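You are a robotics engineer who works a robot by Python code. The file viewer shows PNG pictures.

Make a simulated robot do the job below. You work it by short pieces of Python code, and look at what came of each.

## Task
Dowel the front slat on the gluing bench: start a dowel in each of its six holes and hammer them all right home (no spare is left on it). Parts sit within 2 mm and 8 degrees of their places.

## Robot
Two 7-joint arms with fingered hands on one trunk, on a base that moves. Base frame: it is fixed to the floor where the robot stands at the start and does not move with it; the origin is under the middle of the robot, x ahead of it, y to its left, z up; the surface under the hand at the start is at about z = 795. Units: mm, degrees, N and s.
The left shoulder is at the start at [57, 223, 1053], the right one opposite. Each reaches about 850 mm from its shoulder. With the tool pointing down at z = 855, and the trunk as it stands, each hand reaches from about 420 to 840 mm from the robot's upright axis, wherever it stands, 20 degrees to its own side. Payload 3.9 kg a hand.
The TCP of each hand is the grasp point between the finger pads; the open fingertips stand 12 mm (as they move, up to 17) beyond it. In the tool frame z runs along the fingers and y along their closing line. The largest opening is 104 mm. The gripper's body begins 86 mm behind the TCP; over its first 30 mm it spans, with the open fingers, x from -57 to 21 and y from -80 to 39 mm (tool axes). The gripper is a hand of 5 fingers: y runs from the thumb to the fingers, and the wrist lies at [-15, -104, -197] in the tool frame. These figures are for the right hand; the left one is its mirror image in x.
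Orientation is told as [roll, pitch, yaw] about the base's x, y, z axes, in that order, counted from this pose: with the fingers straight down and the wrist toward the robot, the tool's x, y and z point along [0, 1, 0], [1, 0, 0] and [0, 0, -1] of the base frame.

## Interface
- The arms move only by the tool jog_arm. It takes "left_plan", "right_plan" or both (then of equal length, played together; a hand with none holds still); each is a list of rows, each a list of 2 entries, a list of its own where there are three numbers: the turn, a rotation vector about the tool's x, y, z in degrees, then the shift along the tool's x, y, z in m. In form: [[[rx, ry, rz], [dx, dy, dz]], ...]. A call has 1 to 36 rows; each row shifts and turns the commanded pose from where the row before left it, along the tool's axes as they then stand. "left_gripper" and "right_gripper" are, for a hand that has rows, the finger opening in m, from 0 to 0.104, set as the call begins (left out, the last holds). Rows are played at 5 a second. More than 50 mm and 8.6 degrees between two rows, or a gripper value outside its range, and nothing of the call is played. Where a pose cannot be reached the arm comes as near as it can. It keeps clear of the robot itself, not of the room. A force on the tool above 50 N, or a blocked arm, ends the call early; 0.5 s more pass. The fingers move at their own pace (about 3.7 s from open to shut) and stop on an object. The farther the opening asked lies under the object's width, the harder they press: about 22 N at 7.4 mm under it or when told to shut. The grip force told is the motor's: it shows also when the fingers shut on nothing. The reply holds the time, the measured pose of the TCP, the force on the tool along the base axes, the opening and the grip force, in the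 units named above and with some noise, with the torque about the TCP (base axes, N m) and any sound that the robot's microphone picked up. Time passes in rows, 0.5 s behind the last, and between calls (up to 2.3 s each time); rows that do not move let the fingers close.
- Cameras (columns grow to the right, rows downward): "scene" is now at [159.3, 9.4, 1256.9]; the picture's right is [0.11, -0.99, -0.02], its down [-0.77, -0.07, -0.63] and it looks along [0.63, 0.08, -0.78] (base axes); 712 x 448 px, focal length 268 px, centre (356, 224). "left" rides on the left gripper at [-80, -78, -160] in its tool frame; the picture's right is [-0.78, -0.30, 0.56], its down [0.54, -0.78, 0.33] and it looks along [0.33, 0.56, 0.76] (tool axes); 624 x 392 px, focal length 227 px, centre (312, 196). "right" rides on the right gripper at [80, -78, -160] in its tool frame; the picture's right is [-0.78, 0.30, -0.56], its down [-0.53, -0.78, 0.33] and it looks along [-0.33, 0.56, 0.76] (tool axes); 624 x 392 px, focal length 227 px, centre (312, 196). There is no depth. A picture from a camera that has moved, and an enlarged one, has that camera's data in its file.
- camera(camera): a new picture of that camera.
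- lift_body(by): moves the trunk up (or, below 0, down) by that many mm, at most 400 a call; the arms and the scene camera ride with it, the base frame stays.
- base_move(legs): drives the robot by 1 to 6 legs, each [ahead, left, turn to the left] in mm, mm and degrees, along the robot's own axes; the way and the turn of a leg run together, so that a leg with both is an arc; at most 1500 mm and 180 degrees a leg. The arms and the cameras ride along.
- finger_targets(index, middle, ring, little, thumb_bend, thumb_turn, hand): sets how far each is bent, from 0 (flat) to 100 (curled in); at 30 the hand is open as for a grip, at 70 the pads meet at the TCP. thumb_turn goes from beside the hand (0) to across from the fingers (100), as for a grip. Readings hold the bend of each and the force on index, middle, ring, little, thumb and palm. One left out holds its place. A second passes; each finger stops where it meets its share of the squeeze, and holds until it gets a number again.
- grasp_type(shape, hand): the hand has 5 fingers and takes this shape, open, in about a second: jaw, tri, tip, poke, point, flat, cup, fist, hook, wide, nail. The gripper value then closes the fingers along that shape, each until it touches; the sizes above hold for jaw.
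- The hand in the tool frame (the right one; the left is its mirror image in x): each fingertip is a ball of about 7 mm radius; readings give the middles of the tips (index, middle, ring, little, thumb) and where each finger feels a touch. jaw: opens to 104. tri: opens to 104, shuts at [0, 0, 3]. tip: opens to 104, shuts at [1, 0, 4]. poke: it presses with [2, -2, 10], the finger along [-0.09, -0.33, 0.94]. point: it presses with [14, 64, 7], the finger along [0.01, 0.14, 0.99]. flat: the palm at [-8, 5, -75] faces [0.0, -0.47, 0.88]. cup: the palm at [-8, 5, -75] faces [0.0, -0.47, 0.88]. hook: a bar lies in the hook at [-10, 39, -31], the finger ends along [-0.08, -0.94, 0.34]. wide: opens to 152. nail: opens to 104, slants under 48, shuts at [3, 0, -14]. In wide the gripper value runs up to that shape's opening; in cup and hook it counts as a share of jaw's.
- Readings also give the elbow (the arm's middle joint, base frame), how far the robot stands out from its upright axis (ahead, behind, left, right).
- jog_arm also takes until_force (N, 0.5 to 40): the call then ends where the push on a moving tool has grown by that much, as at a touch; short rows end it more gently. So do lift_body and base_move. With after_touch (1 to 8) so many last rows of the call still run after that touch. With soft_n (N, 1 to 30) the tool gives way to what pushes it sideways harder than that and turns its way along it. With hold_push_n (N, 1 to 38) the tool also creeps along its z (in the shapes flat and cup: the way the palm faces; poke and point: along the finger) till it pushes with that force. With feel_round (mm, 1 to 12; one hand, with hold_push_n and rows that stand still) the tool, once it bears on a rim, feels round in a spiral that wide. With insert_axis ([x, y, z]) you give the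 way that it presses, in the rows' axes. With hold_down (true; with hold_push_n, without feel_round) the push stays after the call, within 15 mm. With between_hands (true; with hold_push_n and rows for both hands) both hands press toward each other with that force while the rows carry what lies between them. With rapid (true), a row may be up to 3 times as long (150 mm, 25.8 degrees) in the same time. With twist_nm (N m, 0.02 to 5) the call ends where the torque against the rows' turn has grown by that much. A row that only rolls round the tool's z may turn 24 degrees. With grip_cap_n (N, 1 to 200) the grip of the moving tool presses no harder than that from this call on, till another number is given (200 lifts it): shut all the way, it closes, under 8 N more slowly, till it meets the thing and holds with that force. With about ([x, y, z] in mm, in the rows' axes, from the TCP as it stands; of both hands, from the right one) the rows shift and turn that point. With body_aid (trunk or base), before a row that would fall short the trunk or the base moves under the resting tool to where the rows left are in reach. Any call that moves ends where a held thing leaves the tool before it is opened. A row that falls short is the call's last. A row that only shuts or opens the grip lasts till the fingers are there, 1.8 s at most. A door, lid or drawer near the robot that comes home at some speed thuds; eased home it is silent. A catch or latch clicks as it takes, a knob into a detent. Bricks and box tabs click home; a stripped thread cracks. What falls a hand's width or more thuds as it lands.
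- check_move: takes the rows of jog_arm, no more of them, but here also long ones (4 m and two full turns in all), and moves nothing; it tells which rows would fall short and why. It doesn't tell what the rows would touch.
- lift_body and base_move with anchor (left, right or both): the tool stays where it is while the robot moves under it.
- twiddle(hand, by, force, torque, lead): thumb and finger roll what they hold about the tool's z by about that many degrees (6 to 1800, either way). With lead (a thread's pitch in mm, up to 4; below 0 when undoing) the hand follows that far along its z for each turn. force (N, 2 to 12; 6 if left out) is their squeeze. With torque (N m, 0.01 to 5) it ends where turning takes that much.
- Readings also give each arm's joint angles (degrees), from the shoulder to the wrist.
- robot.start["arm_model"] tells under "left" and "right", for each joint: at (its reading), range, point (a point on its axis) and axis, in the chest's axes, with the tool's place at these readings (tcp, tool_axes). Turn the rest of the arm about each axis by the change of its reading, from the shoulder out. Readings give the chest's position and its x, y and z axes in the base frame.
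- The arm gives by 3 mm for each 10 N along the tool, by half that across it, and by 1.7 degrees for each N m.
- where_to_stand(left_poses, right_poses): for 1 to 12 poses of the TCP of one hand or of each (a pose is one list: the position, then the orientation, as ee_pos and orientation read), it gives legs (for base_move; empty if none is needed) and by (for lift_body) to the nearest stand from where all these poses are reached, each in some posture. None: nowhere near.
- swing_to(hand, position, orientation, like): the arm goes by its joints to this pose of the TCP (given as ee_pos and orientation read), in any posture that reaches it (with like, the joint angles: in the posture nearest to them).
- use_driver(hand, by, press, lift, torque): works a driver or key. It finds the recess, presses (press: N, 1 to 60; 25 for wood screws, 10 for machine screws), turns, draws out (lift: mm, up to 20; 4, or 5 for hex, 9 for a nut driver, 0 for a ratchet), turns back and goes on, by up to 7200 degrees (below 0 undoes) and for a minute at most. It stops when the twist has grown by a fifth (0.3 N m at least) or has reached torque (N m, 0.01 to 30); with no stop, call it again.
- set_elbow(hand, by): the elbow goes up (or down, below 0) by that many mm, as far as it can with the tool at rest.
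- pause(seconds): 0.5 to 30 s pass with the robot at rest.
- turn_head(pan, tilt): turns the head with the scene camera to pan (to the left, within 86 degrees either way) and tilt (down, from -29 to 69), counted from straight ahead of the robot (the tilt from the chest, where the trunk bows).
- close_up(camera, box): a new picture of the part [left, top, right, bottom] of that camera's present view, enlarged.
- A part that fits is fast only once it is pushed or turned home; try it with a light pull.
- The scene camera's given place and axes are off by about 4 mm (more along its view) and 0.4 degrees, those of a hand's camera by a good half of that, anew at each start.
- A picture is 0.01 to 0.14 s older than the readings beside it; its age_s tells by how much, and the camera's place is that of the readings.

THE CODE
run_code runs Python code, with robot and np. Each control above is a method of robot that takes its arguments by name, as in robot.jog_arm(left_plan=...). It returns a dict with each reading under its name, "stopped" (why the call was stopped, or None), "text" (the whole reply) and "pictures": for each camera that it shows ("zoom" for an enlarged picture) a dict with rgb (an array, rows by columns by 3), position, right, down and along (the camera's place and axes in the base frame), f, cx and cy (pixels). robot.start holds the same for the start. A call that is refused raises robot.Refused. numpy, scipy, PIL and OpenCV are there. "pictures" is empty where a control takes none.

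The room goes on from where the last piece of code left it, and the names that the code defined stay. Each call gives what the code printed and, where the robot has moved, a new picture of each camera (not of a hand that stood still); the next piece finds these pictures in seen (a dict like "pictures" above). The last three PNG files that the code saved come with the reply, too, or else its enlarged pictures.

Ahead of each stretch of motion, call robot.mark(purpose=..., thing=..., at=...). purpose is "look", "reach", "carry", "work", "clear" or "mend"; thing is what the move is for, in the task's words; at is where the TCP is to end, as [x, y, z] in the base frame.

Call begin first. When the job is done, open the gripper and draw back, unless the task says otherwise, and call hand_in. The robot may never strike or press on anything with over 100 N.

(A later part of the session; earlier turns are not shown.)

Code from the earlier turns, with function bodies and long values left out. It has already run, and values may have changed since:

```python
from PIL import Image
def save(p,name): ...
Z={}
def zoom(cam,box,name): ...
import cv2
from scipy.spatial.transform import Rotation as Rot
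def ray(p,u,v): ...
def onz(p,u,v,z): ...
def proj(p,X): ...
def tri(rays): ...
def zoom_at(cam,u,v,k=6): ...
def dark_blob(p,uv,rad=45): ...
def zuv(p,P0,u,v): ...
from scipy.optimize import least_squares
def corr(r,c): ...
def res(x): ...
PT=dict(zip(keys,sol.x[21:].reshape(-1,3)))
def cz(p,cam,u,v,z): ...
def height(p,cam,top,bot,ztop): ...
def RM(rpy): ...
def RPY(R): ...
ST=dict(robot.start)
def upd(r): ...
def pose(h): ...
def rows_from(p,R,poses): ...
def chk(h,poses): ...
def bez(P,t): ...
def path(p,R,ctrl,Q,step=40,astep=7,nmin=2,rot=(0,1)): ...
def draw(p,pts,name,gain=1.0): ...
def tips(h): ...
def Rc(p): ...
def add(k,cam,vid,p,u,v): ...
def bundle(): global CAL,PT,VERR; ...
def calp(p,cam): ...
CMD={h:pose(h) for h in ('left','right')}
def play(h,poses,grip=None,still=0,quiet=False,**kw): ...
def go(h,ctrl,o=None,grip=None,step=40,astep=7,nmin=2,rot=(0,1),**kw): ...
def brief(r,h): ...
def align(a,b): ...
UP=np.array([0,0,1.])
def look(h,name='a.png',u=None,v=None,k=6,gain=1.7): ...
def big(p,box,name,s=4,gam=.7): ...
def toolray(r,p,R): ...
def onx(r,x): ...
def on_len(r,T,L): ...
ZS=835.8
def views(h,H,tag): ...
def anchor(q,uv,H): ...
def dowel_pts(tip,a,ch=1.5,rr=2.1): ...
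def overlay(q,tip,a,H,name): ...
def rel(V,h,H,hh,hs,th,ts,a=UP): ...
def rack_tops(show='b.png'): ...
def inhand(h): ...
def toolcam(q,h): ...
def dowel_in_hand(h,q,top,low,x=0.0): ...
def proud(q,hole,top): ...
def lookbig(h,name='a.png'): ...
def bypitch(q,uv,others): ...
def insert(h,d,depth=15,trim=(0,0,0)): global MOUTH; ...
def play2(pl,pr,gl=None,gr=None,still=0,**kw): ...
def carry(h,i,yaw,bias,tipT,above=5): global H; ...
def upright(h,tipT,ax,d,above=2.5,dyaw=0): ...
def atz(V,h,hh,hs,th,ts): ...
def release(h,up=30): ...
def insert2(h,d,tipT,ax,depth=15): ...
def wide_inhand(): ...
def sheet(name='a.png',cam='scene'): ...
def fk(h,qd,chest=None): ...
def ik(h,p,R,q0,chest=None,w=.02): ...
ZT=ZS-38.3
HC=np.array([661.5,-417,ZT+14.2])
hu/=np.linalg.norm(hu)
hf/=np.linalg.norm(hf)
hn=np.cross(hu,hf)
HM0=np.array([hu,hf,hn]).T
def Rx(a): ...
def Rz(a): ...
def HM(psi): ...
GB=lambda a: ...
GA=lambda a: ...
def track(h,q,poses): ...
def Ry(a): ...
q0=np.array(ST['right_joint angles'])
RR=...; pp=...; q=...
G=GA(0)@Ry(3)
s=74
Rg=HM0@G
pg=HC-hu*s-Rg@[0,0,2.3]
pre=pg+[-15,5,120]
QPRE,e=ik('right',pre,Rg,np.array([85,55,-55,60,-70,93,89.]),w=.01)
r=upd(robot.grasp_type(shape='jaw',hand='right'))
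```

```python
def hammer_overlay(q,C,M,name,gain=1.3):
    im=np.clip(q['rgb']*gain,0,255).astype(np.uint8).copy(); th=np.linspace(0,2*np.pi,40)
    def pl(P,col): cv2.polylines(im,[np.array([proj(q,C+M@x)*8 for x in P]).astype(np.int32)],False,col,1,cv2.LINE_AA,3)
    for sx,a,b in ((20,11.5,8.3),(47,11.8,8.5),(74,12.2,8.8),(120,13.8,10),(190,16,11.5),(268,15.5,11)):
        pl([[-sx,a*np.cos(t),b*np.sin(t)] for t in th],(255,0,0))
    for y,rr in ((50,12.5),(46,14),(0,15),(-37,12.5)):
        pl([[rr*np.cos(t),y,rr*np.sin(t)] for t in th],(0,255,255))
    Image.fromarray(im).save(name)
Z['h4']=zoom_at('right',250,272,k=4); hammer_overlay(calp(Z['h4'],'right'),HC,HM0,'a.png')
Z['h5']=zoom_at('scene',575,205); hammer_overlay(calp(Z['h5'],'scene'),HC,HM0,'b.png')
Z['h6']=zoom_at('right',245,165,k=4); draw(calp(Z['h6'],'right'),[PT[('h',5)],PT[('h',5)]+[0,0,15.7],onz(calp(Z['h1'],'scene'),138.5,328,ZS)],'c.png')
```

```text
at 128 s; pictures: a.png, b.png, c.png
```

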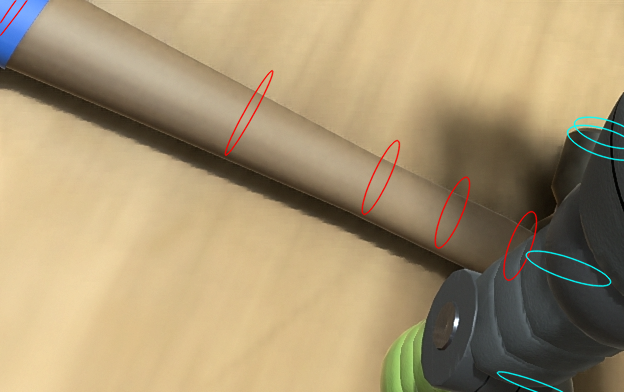

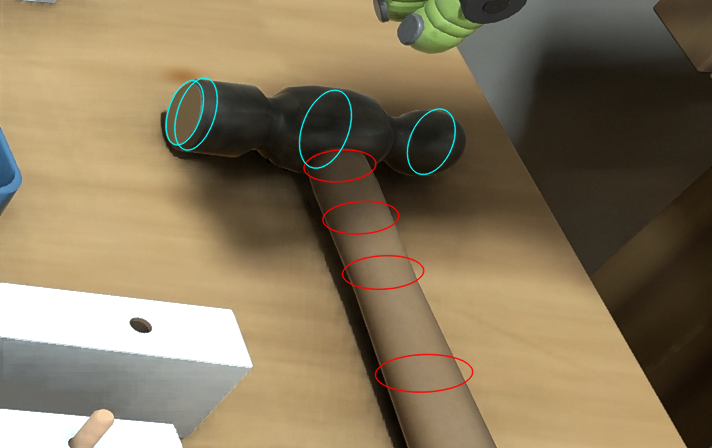

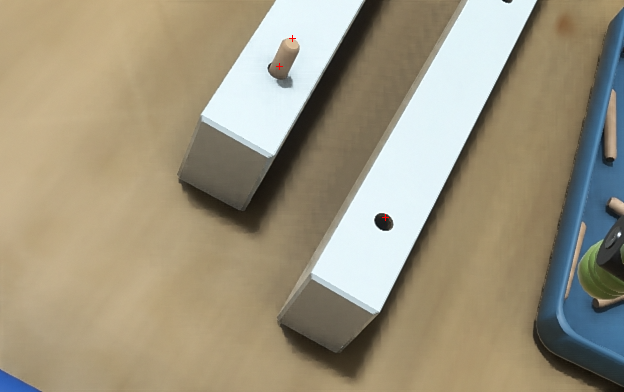

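```python
HC=HC+[0,-1.0,-1.5]; pg=HC-hu*s-Rg@[0,0,2.3]; bH=np.array([0.7,0,0.3]); print(pg)
t=chk('right',[(pg+[0,0,40],Rg),(pg,Rg)]); print(t)
assert t.startswith('every')
r=go('right',[pg-bH+[0,0,50],pg-bH+[0,0,1.5]],Rg,grip=42,step=22,nmin=9,still=1); print(r['right_fingertips'],r['right_joint angles'])
Z['h4']=zoom_at('right',290,235,k=4); q=calp(Z['h4'],'right'); draw(q,tips('right'),'a.png'); q['rgb']=np.array(Image.open('a.png')); hammer_overlay(q,HC,HM0,'a.png')
Z['h5']=zoom_at('scene',580,205); q=calp(Z['h5'],'scene'); draw(q,tips('right'),'b.png'); q['rgb']=np.array(Image.open('b.png')); hammer_overlay(q,HC,HM0,'b.png')
```

```text
[ 587.93 -411.11  811.89]
every row is in reach
right fingertips at the last pose, as now bent (base frame): [[587.0, -353.0, 809.0], [604.0, -354.0, 807.0], [621.0, -354.0, 810.0], [636.0, -360.0, 828.0], [582.0, -471.0, 811.0]]
t 130.6 stopped None pos [586.9, -411.3, 813.9] ori [2.3, -0.1, 84.7] F [-0.3, 0.0, 0.3] M [0.03, -0.04, 0.0] w 42.2 gf 0.0 ff [0.0, 0.0, 0.1, 0.0, 0.0, 0.1]
   err [-0.33 -0.19  0.81]
[[6.3, 28.8, 4.3], [-11.4, 29.1, 3.6], [-28.2, 28.0, 1.4], [-42.0, 31.2, -11.5], [0.4, -28.6, 2.9]] [91.4, 43.3, -77.5, 31.3, -62.1, 94.9, 84.8]
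at 131 s; pictures: scene, right, a.png, b.png
```

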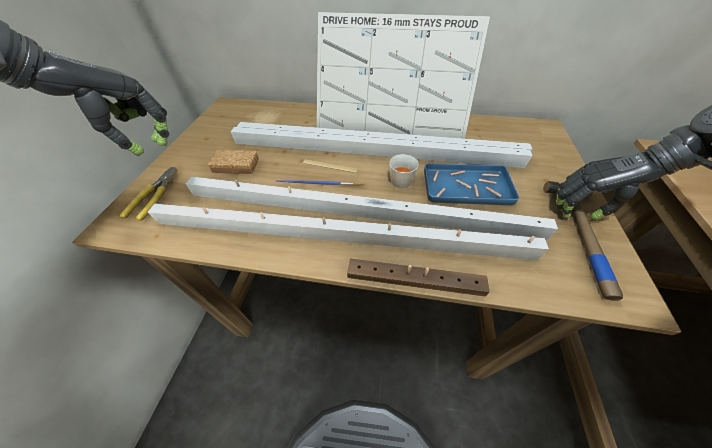

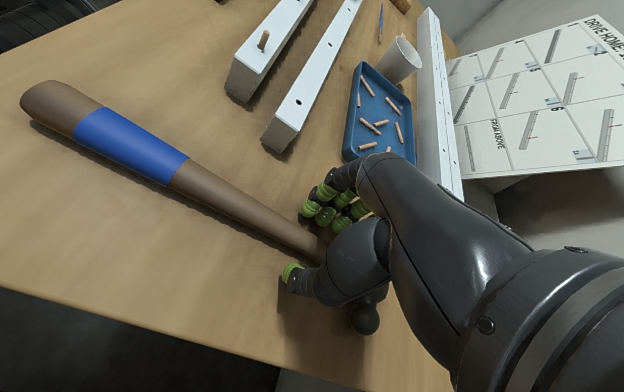

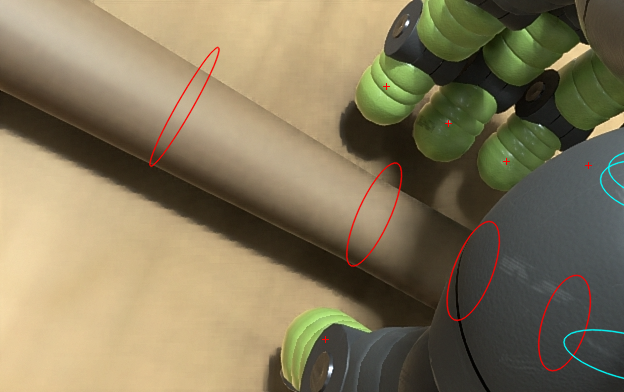

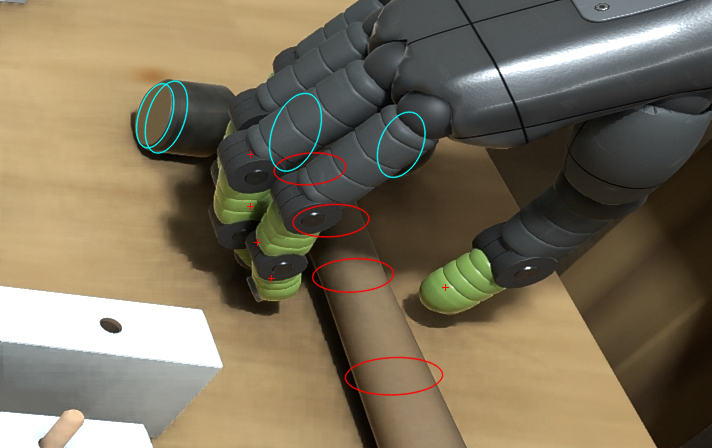

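```python
p0,R=CMD['right']
r=play('right',[(p0+[0,-0.5,-2.6],R)],grip=11,still=8,grip_cap_n=200); print(r['right_fingertips'],r['right_bend']); HG=(CMD['right'][0].copy(),R)
Z['h4']=zoom_at('right',290,235,k=4); q=calp(Z['h4'],'right'); hammer_overlay(q,HC,HM0,'a.png')
Z['h5']=zoom_at('scene',580,205); q=calp(Z['h5'],'scene'); hammer_overlay(q,HC,HM0,'b.png')
```

```text
t 132.7 stopped None pos [587.2, -411.2, 810.4] ori [2.5, -0.1, 84.7] F [-0.9, -0.1, -0.4] M [-0.02, 0.03, 0.03] w 15.0 gf 13.3 ff [6.4, 2.4, 1.6, 0.0, 10.5, 0.0]
    right_mean force : [-0.16, 0.14, 0.18]
    right_touch : [[6.4, 10.4, 2.5], [-10.7, 9.6, 2.0], [-28.3, 7.5, 0.9], None, [0.5, -8.6, 2.3]]
   err [-0.03  0.41 -0.09]
[[4.5, 14.5, 3.3], [-11.5, 13.9, 3.7], [-27.4, 14.2, 0.7], [-42.6, 11.5, -12.4], [1.5, -13.7, 1.3]] [64.0, 65.0, 65.0, 68.0, 64.0, 100.0]
at 133 s; pictures: scene, right, a.png, b.png
```

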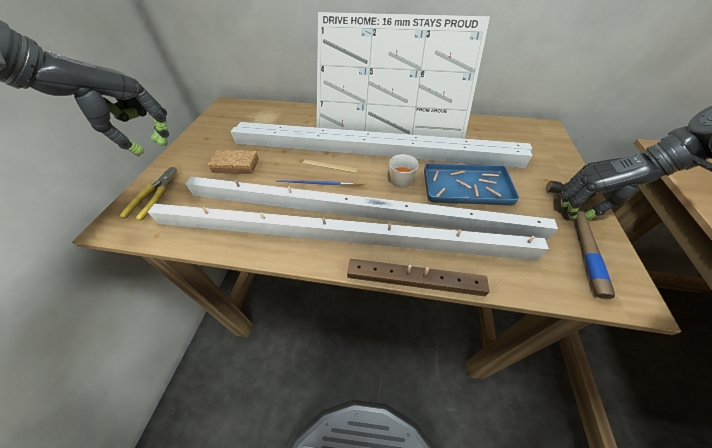

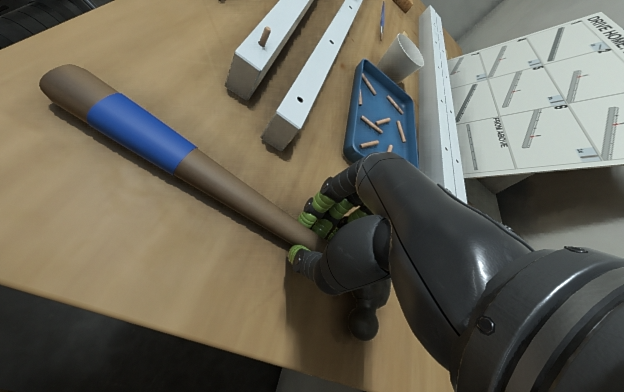

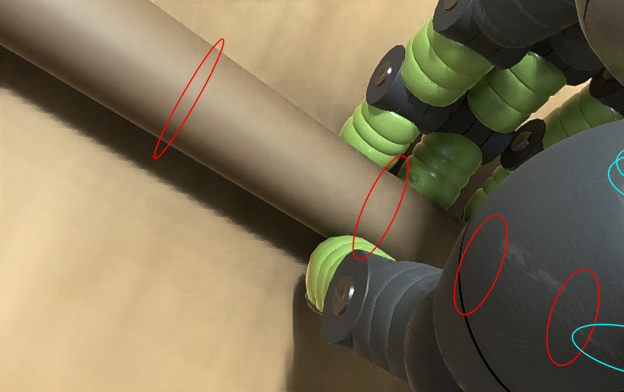

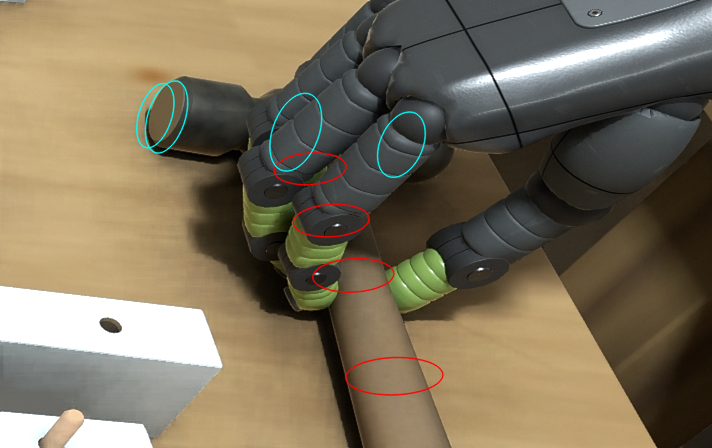

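```python
p0,R=CMD['right']
robot.mark(purpose='carry',thing='hammer',at=[493,-338,930])
r=play('right',[(p0,R)]*3+[(p0+[0,0,z],R) for z in (2,6,10,13)],grip=0,still=2); print(r['right_fingertips'],r['right_bend'])
Z['h4']=zoom_at('right',290,255,k=2.5); q=calp(Z['h4'],'right'); hammer_overlay(q,HC+[0,0,13],HM0,'a.png')
Z['h5']=zoom_at('scene',585,230,k=3); q=calp(Z['h5'],'scene'); hammer_overlay(q,HC+[0,0,13],HM0,'b.png')
```

```text
t 134.7 stopped None pos [587.8, -412.6, 822.5] ori [2.7, 0.0, 84.6] F [-0.1, 0.9, -2.9] M [-0.01, 0.07, -0.01] w 12.8 gf 21.6 ff [11.3, 6.8, 1.6, 0.0, 19.9, 0.0]
    right_mean force : [-0.2, -0.34, -3.24]
    right_touch : [[7.7, 9.8, 1.6], [-10.8, 9.8, 2.4], [-26.9, 7.8, 2.3], None, [0.3, -8.8, 3.0]]
   err [ 0.57 -0.99 -0.99]
[[7.8, 13.6, 3.5], [-11.5, 13.9, 3.7], [-26.7, 13.1, -0.8], [-43.5, 9.5, -11.9], [0.4, -12.9, 2.3]] [65.0, 65.0, 66.0, 70.0, 64.0, 100.0]
at 135 s; pictures: scene, right, a.png, b.png
```

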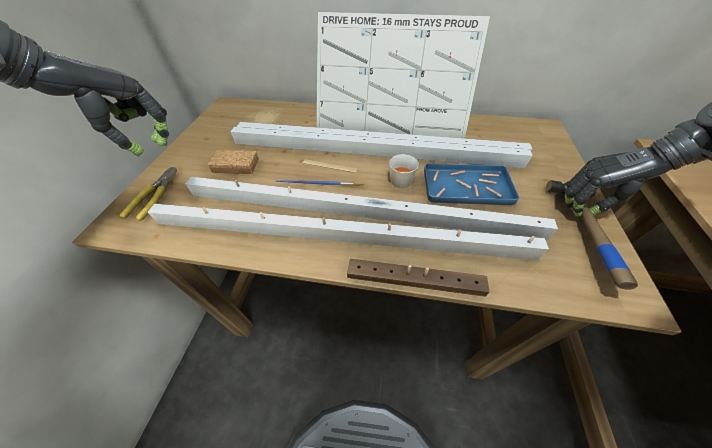

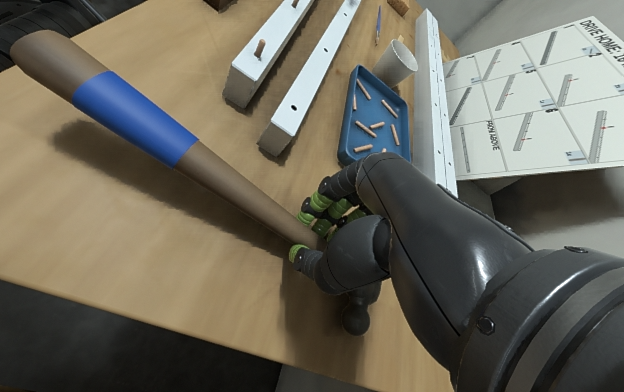

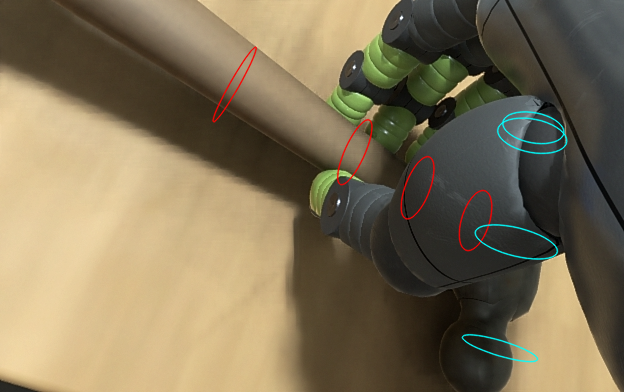

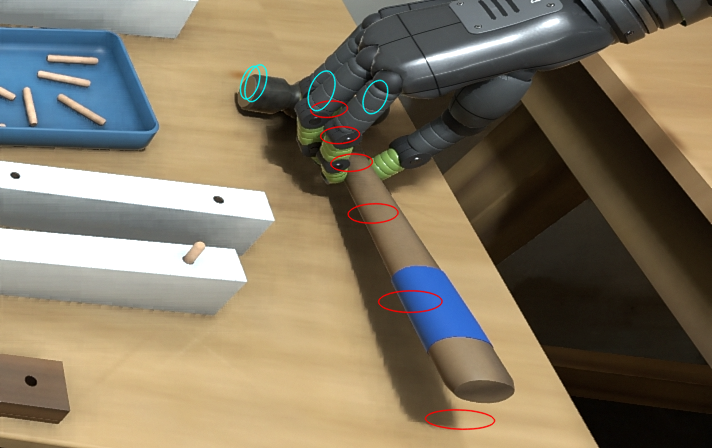

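```python
p0,R=CMD['right']
r=play('right',[(p0+[0,0,z],R) for z in (3,7,10)],still=3); print(r['right_fingertips'],r['right_bend'])
Z['h4']=zoom_at('right',290,255,k=2.5); q=calp(Z['h4'],'right'); draw(q,[],'a.png',1.3)
Z['h5']=zoom_at('scene',585,230,k=3); q=calp(Z['h5'],'scene'); hammer_overlay(q,HC,HM0,'b.png')
```

```text
t 136.4 stopped None pos [586.9, -411.0, 833.5] ori [2.5, 0.0, 84.7] F [-0.5, 0.0, -1.4] M [-0.01, 0.0, 0.04] w 5.1 gf 22.2 ff [2.4, 0.0, 1.6, 1.6, 1.3, 0.1]
    right_mean force : [-0.11, 0.67, -1.65]
    right_touch : [[7.1, 13.6, -23.6], None, [-28.5, 7.7, -4.0], [-40.9, 4.8, -8.0], [-1.3, -5.3, -19.6]]
   err [-0.33  0.61  0.01]
[[5.4, 6.0, 2.6], [-10.9, 4.8, 1.9], [-27.4, 12.5, -0.6], [-42.7, 6.9, -12.4], [-1.3, -0.9, -1.0]] [71.0, 71.0, 67.0, 70.0, 69.0, 100.0]
at 136 s; pictures: scene, right, a.png, b.png
```

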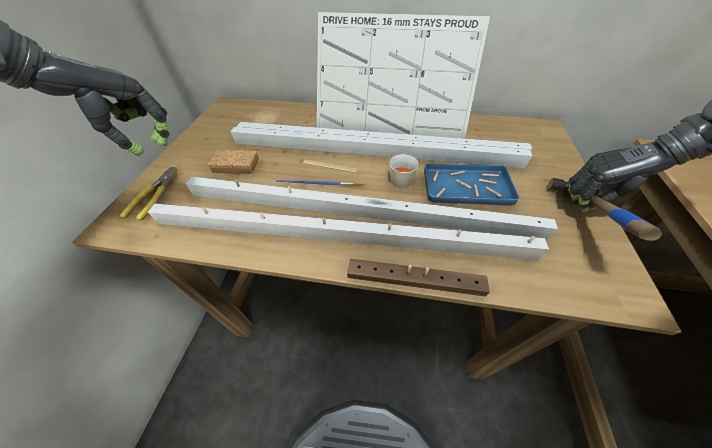

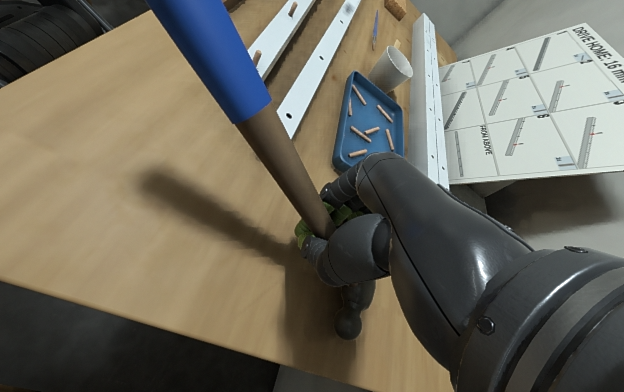

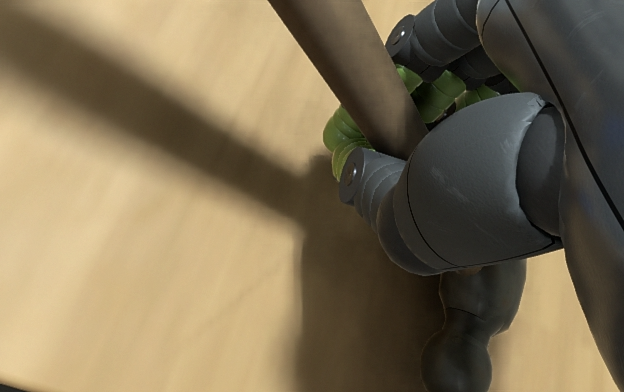

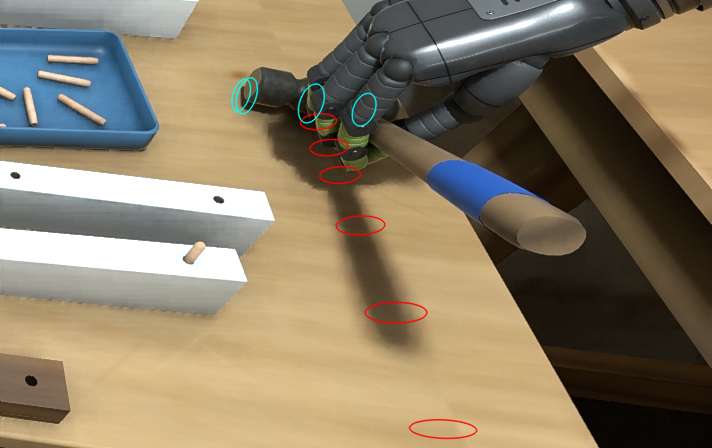

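```python
Z['h7']=zoom_at('scene',575,195); Z['h8']=zoom_at('right',345,310,k=4)
draw(Z['h7'],[],'a.png',1.6); draw(Z['h8'],[],'b.png',1.6)
print(onz(calp(Z['h1'],'scene'),230,313,ZS),onz(calp(Z['h1'],'scene'),248,370,ZS))
p,R=pose('right'); print([p+R@np.array(t) for t in ST['right_touch'] if t])
```

```text
[ 541.59 -331.03  835.8 ] [ 517.33 -328.51  835.8 ]
[array([ 582.12, -396.9 ,  857.39]), array([ 616.14, -405.98,  836.25]), array([ 628.38, -410.03,  839.71]), array([ 588.55, -416.48,  853.02])]
at 136 s; pictures: a.png, b.png
```

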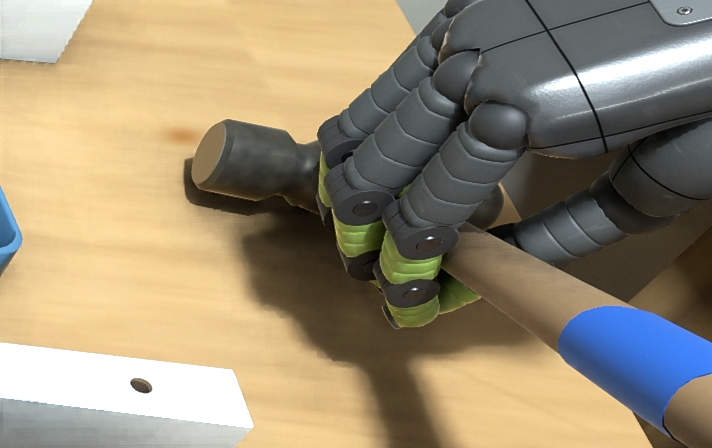

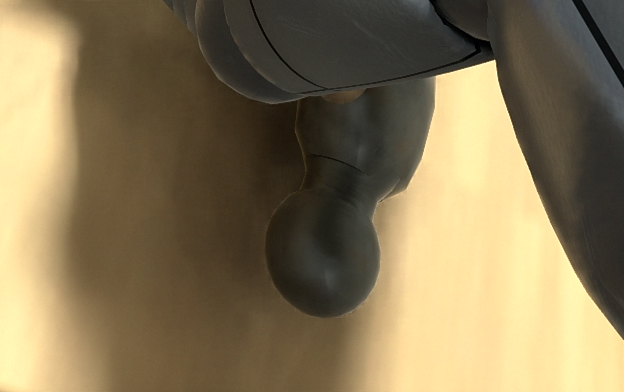

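```python
def fit_hammer(pts,lines,C0,M0):
    def f(x):
        M=Rot.from_rotvec(x[3:]).as_matrix()@M0; out=[]
        for (o,d),X in pts: out+=list(np.cross(x[:3]+M@np.array(X,float)-o,d))
        for (o,d) in lines:
            n=np.cross(d,M[:,0]); out.append((x[:3]-o)@n/np.linalg.norm(n))
        return np.r_[out,x[3:]*.5]
    s=least_squares(f,np.r_[C0,0,0,0]); M=Rot.from_rotvec(s.x[3:]).as_matrix()@M0
    print('C',s.x[:3],'heading',np.degrees(np.arctan2(M[1,0],M[0,0])).round(1),'incline',np.degrees(np.arcsin(-M[2,0])).round(1),'face dir',M[:,1],'rms',np.sqrt(np.mean(s.fun**2)).round(2)); return s.x[:3],M
qs=calp(Z['h7'],'scene'); qh=calp(Z['h8'],'right'); qf=calp(seen['right'],'right') if 'right' in seen else calp(robot.camera(camera='right')['pictures']['right'],'right')
C1,M1=fit_hammer([(ray(qs,210,154),(0,50,0)),(ray(qh,323,252),(0,-37,0)),(ray(calp(Z['h5'],'scene'),552,236),(-268,0,0))],[ray(qf,251,112),ray(qf,313,212),ray(qf,190,10),ray(qs,510,285)],HC,HM0)
hammer_overlay(qs,C1,M1,'a.png'); hammer_overlay(qh,C1,M1,'b.png')
for sc in (105,115,125):
  for hd in (-7,-10):
    Rw=Rz(hd)@GA(0)@Ry(25); u=Rz(hd)@[1,0,0]; c=np.r_[C1[:2],ZT+13]-u*sc*np.cos(np.radians(15))+[0,0,sc*np.sin(np.radians(15))]; pw=c-Rw@[-18,3,-46]
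    q,e=ik('right',pw+[0,0,10],Rw,np.array(ST['right_joint angles'])); print(sc,hd,pw,q.round(0),round(e,1))
```

```text
C [ 663.38 -426.08  814.83] heading -13.7 incline 27.3 face dir [ 0.23  0.97 -0.02] rms 0.53
105 -7 [ 526.86 -412.34  803.59] [  96.   33. -121.   11.  -27.  112.   85.] 3.7
105 -10 [ 527.77 -405.21  803.59] [ 92.  36. -84.  15. -58. 112.  93.] 0.1
115 -7 [ 517.27 -411.16  806.18] [ 92.  39. -87.  21. -56. 112.  92.] 0.0
115 -10 [ 518.25 -403.54  806.18] [ 92.  43. -86.  28. -55. 108.  98.] 0.0
125 -7 [ 507.69 -409.99  808.77] [ 92.  44. -87.  31. -54. 109.  97.] 0.0
125 -10 [ 508.74 -401.86  808.77] [ 91.  47. -86.  36. -53. 106. 102.] 0.0
at 136 s; pictures: a.png, b.png
```

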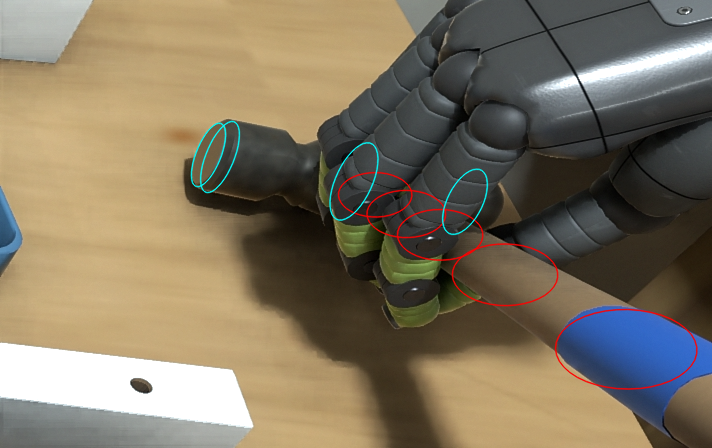

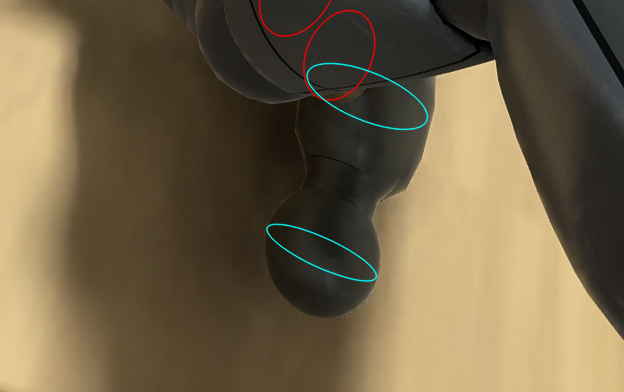

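```python
Rw=Rz(-10)@GA(0)@Ry(25); pw=np.array([515.5,-402.5,819.5])
robot.mark(purpose='mend',thing='hammer',at=[float(x) for x in pw])
p0,R=CMD['right']; ps=[(p0,R)]+path(p0,R,[p0+[-15,2,-12],pw],Rw,step=11,astep=3.5)
t=chk('right',[(q-p0+pose('right')[0],M) for q,M in ps]); print(t); assert t.startswith('every')
r=play('right',ps,grip=12,still=2); print(r['right_fingertips'],r['right_bend'],r['right_joint angles'])
def hviews():
    Z['h4']=zoom_at('right',295,245,k=2.2); draw(Z['h4'],[],'a.png',1.4)
    Z['h5']=zoom_at('scene',590,225,k=3); draw(Z['h5'],[],'b.png',1.4)
hviews()
```

```text
every row is in reach
right fingertips at the last pose, as now bent (base frame): [[511.0, -396.0, 819.0], [525.0, -399.0, 813.0], [542.0, -395.0, 808.0], [560.0, -403.0, 812.0], [517.0, -404.0, 820.0]]
t 140.9 stopped None pos [515.0, -403.7, 817.8] ori [25.0, -0.2, 80.1] F [0.8, 0.3, 0.4] M [0.03, -0.02, 0.0] w 10.3 gf 0.5 ff [0.9, 0.5, 0.1, 0.2, 1.5, 0.1]
    right_mean force : [0.42, -0.16, 0.06]
    right_touch : [[7.6, 8.5, 1.8], [-9.0, 6.7, -0.6], None, None, [0.0, -8.7, -1.2]]
   err [-0.5 -1.2 -1.7]
[[5.5, 14.6, 3.8], [-11.3, 10.3, 4.9], [-27.7, 12.2, 0.3], [-41.7, 9.7, -12.4], [-1.4, -15.4, 2.4]] [64.0, 68.0, 67.0, 70.0, 66.0, 100.0] [89.7, 45.2, -79.1, 33.9, -58.4, 107.9, 101.7]
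at 141 s; pictures: scene, right, a.png, b.png
```

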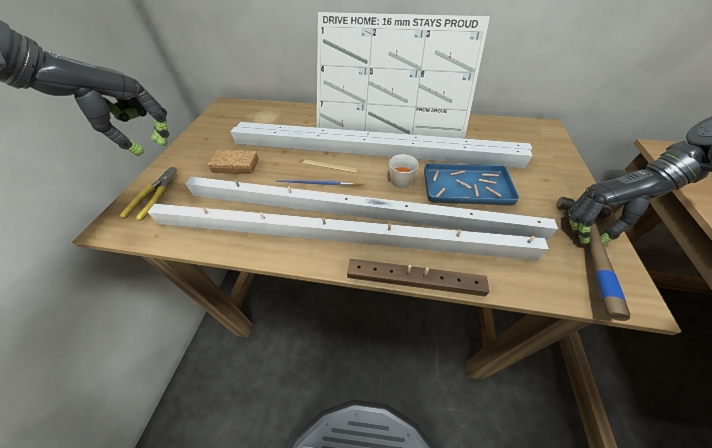

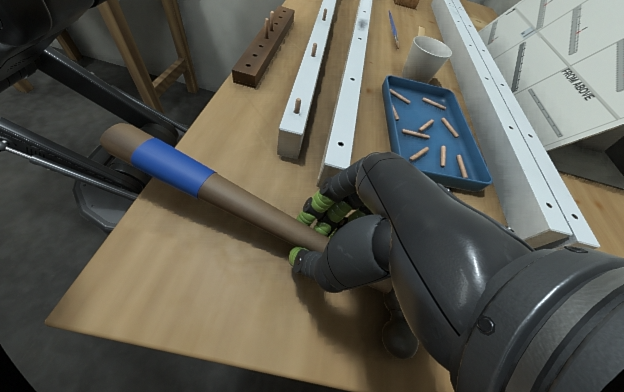

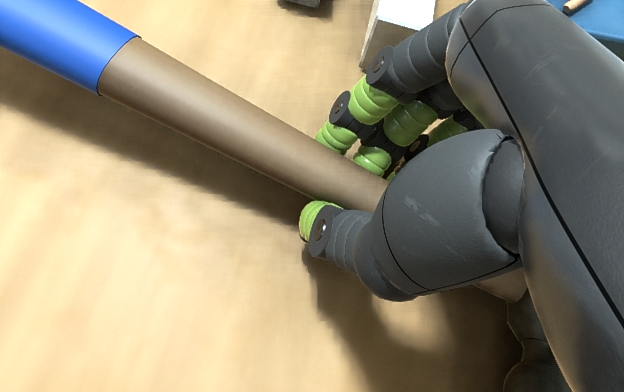

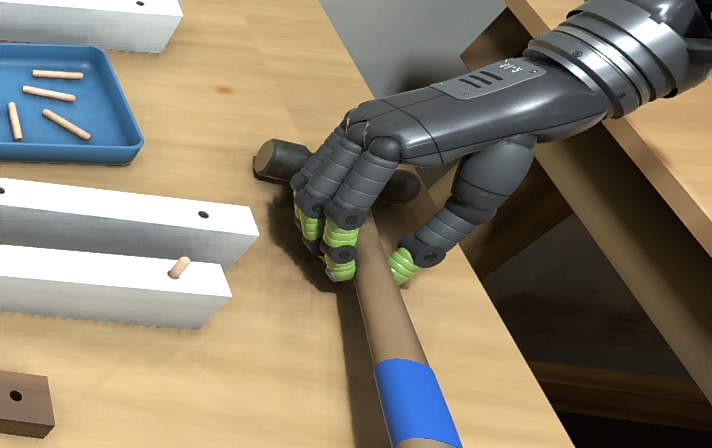

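```python
qs=calp(Z['h5'],'scene'); qh=calp(Z['h4'],'right'); qf=calp(robot.camera(camera='right')['pictures']['right'],'right')
C2,M2=fit_hammer([(ray(qs,263,157),(0,50,0)),(ray(qf,400,340),(0,-37,0))],[ray(qh,120,65),ray(qh,320,172),ray(qf,122,141),ray(qs,378,280),ray(qs,403,368),ray(qs,424,440)],HC-[50,0,0],HM0)
c=C2-np.r_[M2[:2,0]/np.linalg.norm(M2[:2,0]),0]*146; hd=np.degrees(np.arctan2(M2[1,0],M2[0,0]))
Rp=Rz(hd)@GA(0)@Ry(9); pp=np.array([c[0],c[1],ZT+13.5]); print(pp)
robot.mark(purpose='mend',thing='hammer',at=[float(x) for x in pp])
p0,R=CMD['right']; ps=[(p0,R)]*2+path(p0,R,[(p0+pp)/2+[0,0,1],pp+[0.3,0.5,0.7]],Rp,step=14,astep=4.5)
t=chk('right',[(q-p0+pose('right')[0],M) for q,M in ps]); print(t); assert t.startswith('every')
r=play('right',ps,grip=38,still=2); print(r['right_fingertips'],r['right_bend'],r['right_joint angles'])
hviews()
```

```text
C [ 603.81 -428.24  812.94] heading -15.5 incline 5.8 face dir [ 0.26  0.96 -0.07] rms 0.29
[ 463.11 -389.25  811.  ]
every row is in reach
right fingertips at the last pose, as now bent (base frame): [[461.0, -372.0, 809.0], [476.0, -382.0, 806.0], [493.0, -385.0, 807.0], [508.0, -391.0, 817.0], [460.0, -403.0, 809.0]]
t 144.3 stopped None pos [462.9, -389.1, 811.4] ori [9.2, 0.3, 74.7] F [0.3, -0.4, -0.6] M [0.0, -0.01, -0.01] w 33.1 gf 0.0 ff [0.0, 0.0, 0.1, 0.0, 0.1, 0.0]
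    right_mean force : [0.07, -0.09, -0.2]
   err [-0.51 -0.35 -0.3 ]
[[6.0, 25.9, 5.2], [-11.7, 26.2, 4.5], [-27.7, 26.5, -0.1], [-42.1, 29.6, -12.5], [0.2, -27.2, 4.5]] [55.0, 55.0, 56.0, 55.0, 57.0, 100.0] [83.8, 71.4, -77.6, 80.6, -57.1, 80.0, 112.7]
at 144 s; pictures: scene, right, a.png, b.png
```

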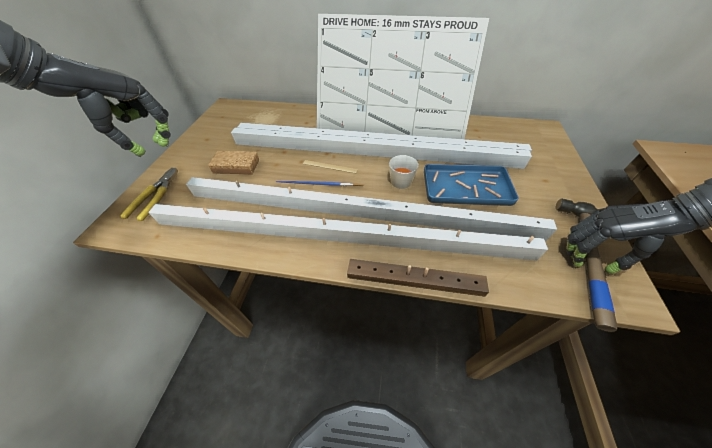

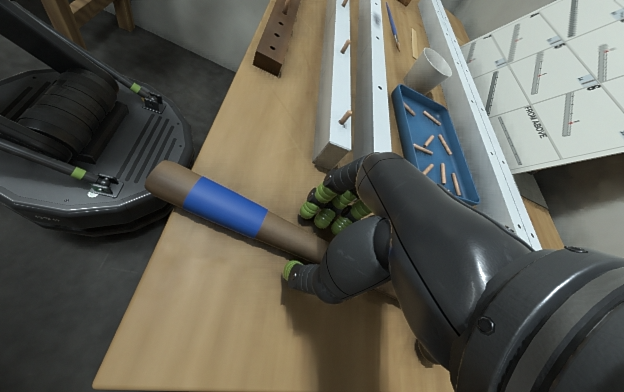

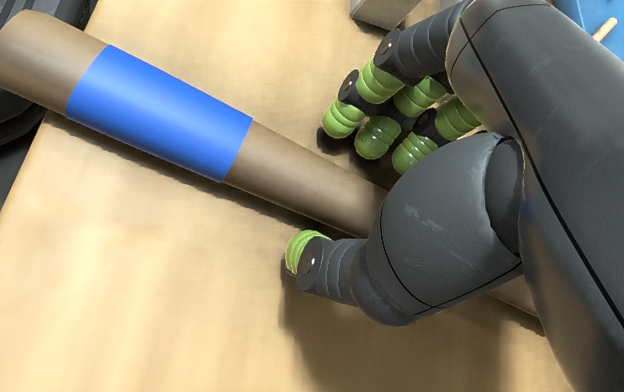

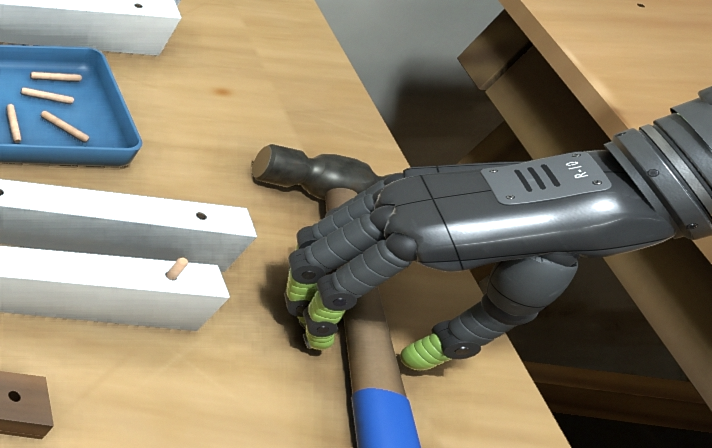

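```python
qs=calp(Z['h5'],'scene'); qh=calp(Z['h4'],'right')
C2,M2=fit_hammer([(ray(qs,262,161),(0,50,0)),(ray(qs,338,176),(0,0,0))],[ray(qh,237,150),ray(qh,86,80),ray(qh,365,208),ray(qs,370,340),ray(qs,381,402)],C2,M2)
p,R=pose('right'); print('head in tool',R.T@(C2-p),'dir',R.T@M2[:,0])
p0,R=CMD['right']; Rs=Rz(-14)@GA(0)@Ry(7)@Rx(-3); print('thumb z',(Rs@[0,-35,2.5])[2],'mid',(Rs@[-11,10,4])[2])
r=go('right',[p0+R@[0,6,0]+[0,0,-1.0]],Rs,grip=55,nmin=3,still=1); print(r['right_fingertips'],r['right_bend'])
def fing(**k):
    r=upd(robot.finger_targets(hand='right',**k)); brief(r,'right'); print(r['right_fingertips'],r['right_bend']); return r
r=fing(index=73,middle=73,ring=73)
hviews()
```

```text
C [ 602.84 -427.79  810.55] heading -14.0 incline -1.3 face dir [ 0.24  0.97 -0.02] rms 0.19
head in tool [-143.46   -0.38  -22.37] dir [-0.98  0.02 -0.18]
thumb z -4.296069572739128 mid -4.78584786438666
t 145.2 stopped None pos [464.7, -383.7, 811.3] ori [7.1, -3.0, 75.8] F [-0.2, -0.3, -0.6] M [-0.01, -0.01, 0.0] w 51.6 gf 0.0 ff [0.1, 0.1, 0.0, 0.0, 0.0, 0.0]
   err [-0.31 -0.73  0.6 ]
[[6.4, 34.1, 4.1], [-10.4, 34.8, 4.6], [-27.8, 35.5, -0.2], [-42.2, 37.2, -12.5], [-1.1, -34.8, 3.7]] [49.0, 49.0, 49.0, 49.0, 51.0, 100.0]
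t 146.5 stopped None pos [465.0, -383.6, 811.6] ori [6.9, -3.2, 75.6] F [-0.1, 0.5, 0.1] M [-0.02, 0.02, -0.01] w 26.3 gf 0.2 ff [0.0, 0.2, 0.1, 0.0, 0.1, 0.1]
    right_mean force : [0.07, 0.0, -0.02]
    right_touch : [None, [-11.0, -2.1, 2.3], None, None, None]
[[6.3, 5.9, 1.2], [-11.0, 3.8, -0.8], [-26.9, 4.3, -4.0], [-43.3, 36.3, -12.7], [-1.1, -34.8, 3.7]] [71.0, 72.0, 72.0, 49.0, 51.0, 100.0]
at 147 s; pictures: scene, right, a.png, b.png
```

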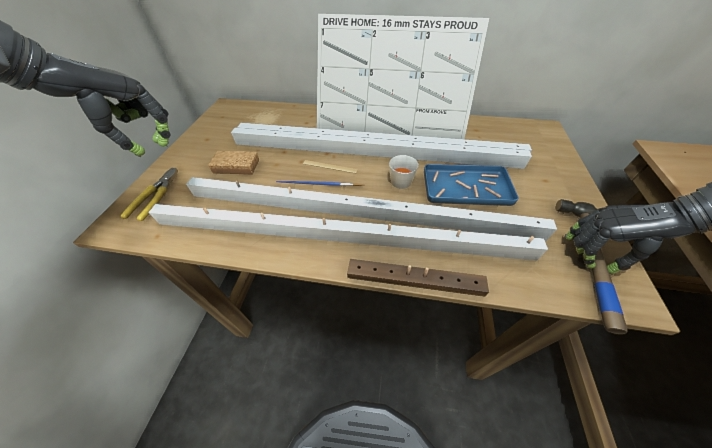

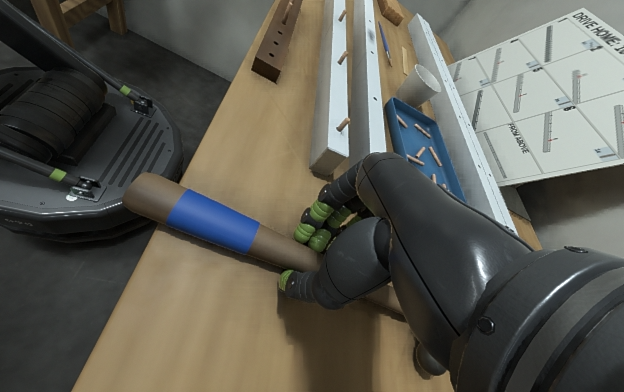

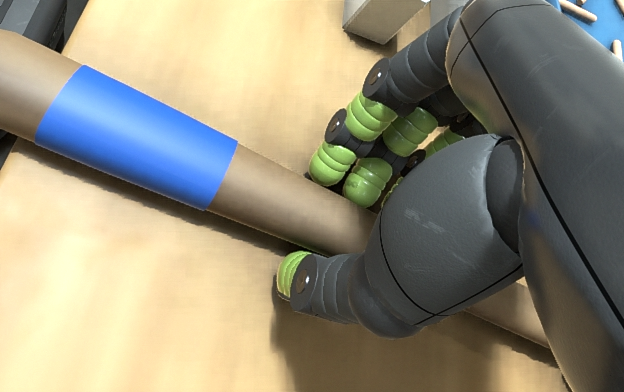

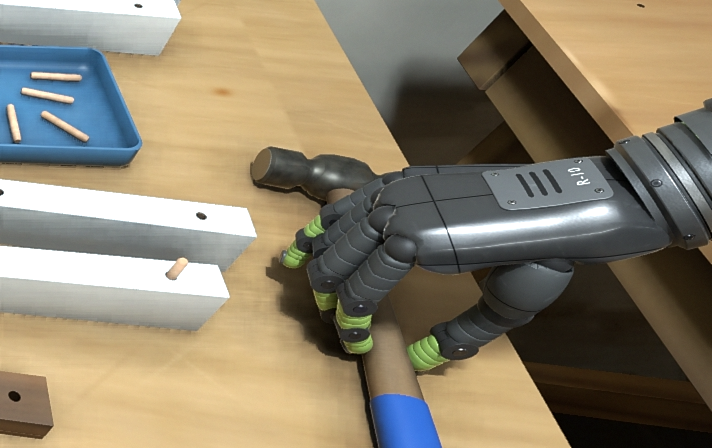

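```python
p0,R=CMD['right']; Rs=Rz(-12)@GA(0)@Ry(8)@Rx(5); piv=np.array([0,-35,3.]); c=p0+R@piv; rv=Rot.from_matrix(R.T@Rs).as_rotvec(); ps=[]
for f,z in ((.4,0),(.8,0),(1,0.4),(1,1.0),(1,1.6),(1,2.2),(1,2.8),(1,3.4),(1,4.0)):
    M=R@Rot.from_rotvec(rv*f).as_matrix(); ps.append((c-[0,0,z]-M@piv,M))
r=play('right',ps,until_force=3,still=1); print(r['right_fingertips'],r['right_bend']); print(np.array(tips('right')))
hviews()
```

```text
t 147.9 stopped stopped in row 4 (right hand): the held thing left the tool; the commanded pose is now the measured one pos [462.5, -382.1, 806.6] ori [8.2, 5.1, 78.8] F [0.2, -0.6, -0.3] M [0.0, 0.01, -0.02] w 21.6 gf 0.5 ff [0.5, 0.0, 0.0, 0.0, 0.3, 0.1]
    right_touch : [[5.9, -5.3, 1.4], None, None, None, [0.1, -28.3, 2.4]]
    stopped in row 4 (right hand) : the held thing left the tool; the commanded pose is now the measured one
   err [-0.82  0.13  4.75]
   cmd reset
[[6.4, -0.5, -0.3], [-11.2, 2.8, -1.7], [-27.4, 1.6, -5.3], [-43.3, 36.3, -12.7], [-0.1, -35.8, 3.7]] [73.0, 73.0, 73.0, 49.0, 53.0, 100.0]
[[ 456.25 -381.26  807.85]
 [ 474.16 -381.56  806.44]
 [ 490.18 -385.83  807.79]
 [ 513.45 -354.75  809.74]
 [ 455.09 -417.32  806.12]]
at 148 s; pictures: scene, right, a.png, b.png
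```

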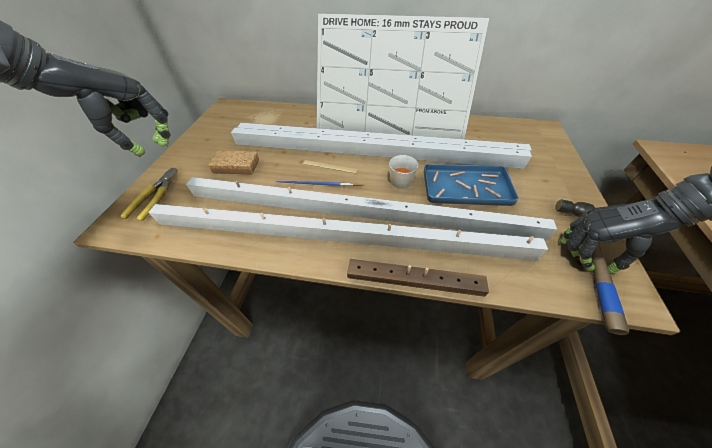

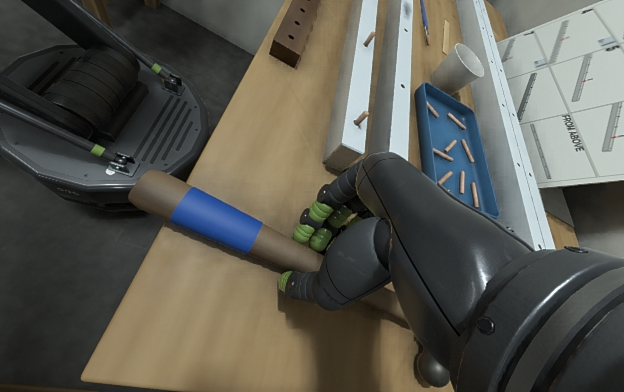

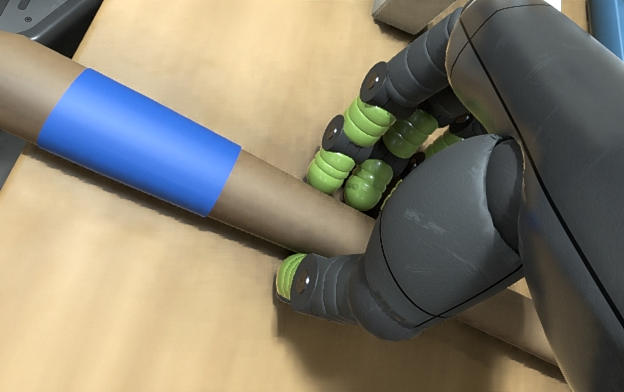

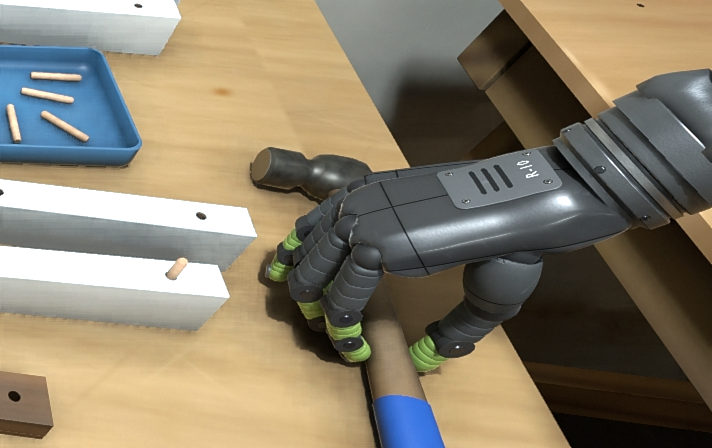

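```python
p0,R=CMD['right']
r=play('right',[(p0-[0,0,z],R) for z in (0.9,1.8,2.7,3.6,4.5)],until_force=3,still=1); print(r['right_fingertips'],r['right_bend']); print(np.array(tips('right')))
hviews()
```

```text
t 148.6 stopped stopped in row 2 (right hand): the held thing left the tool; the commanded pose is now the measured one pos [461.9, -382.9, 804.6] ori [8.2, 5.1, 78.8] F [-0.4, -0.9, 0.2] M [0.0, 0.03, 0.03] w 21.8 gf 0.0 ff [0.1, 0.0, 0.0, 0.0, 0.3, 0.0]
    stopped in row 2 (right hand) : the held thing left the tool; the commanded pose is now the measured one
   err [-0.6 -0.8  2.5]
   cmd reset
[[4.4, 0.8, 0.4], [-11.0, 0.1, -0.5], [-27.4, 1.6, -5.3], [-43.3, 36.3, -12.7], [-0.1, -35.8, 3.7]] [73.0, 73.0, 73.0, 49.0, 53.0, 100.0]
[[ 457.73 -381.24  804.76]
 [ 472.65 -385.02  803.52]
 [ 489.58 -386.63  805.79]
 [ 512.85 -355.55  807.74]
 [ 454.49 -418.12  804.12]]
at 149 s; pictures: scene, a.png, b.png
```

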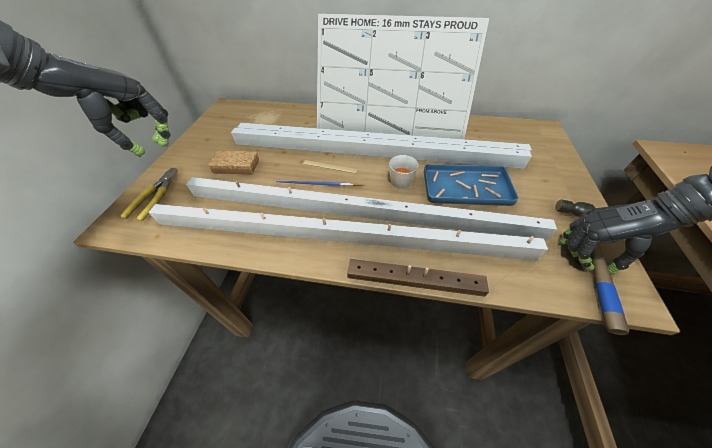

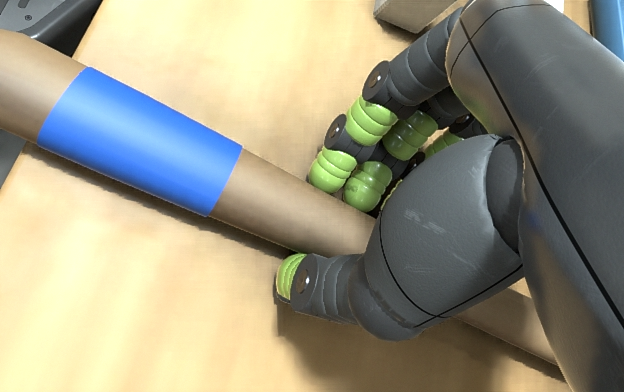

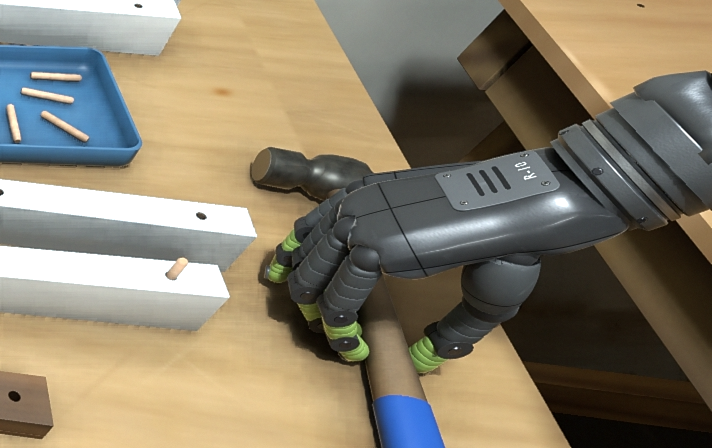

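```python
p0,R=CMD['right']
r=play('right',[(p0-[0,0,z],R) for z in (1.5,2.5,3.3,4.0)],until_force=3,still=2); print(r['right_fingertips'],r['right_bend']); print(np.array(tips('right')))
hviews()
```

```text
t 150.0 stopped stopped in row 5 (right hand): the force on the tool changed by as much as was asked; the commanded pose now lies on the row's line, as far along as the tool got pos [462.5, -383.1, 803.6] ori [8.2, 5.2, 78.8] F [-0.3, 0.6, 1.5] M [-0.05, 0.0, 0.03] w 21.7 gf 0.4 ff [0.0, 0.0, 0.0, 0.1, 1.0, 0.0]
    right_touch : [None, None, None, None, [-4.3, -38.0, 9.5]]
    stopped in row 5 (right hand) : the force on the tool changed by as much as was asked; the commanded pose now lies on the row's line, as far along as the tool got
   err [ 0.6 -0.2  3. ]
   cmd reset
[[5.9, -0.1, -0.6], [-11.0, 0.1, -0.5], [-27.4, 1.6, -5.3], [-43.3, 36.3, -12.7], [-0.1, -35.8, 3.7]] [73.0, 73.0, 73.0, 49.0, 53.0, 100.0]
[[ 456.86 -381.95  805.04]
 [ 473.25 -385.23  802.52]
 [ 490.18 -386.83  804.79]
 [ 513.45 -355.75  806.68]
 [ 455.09 -418.32  803.18]]
at 150 s; pictures: scene, a.png, b.png
```

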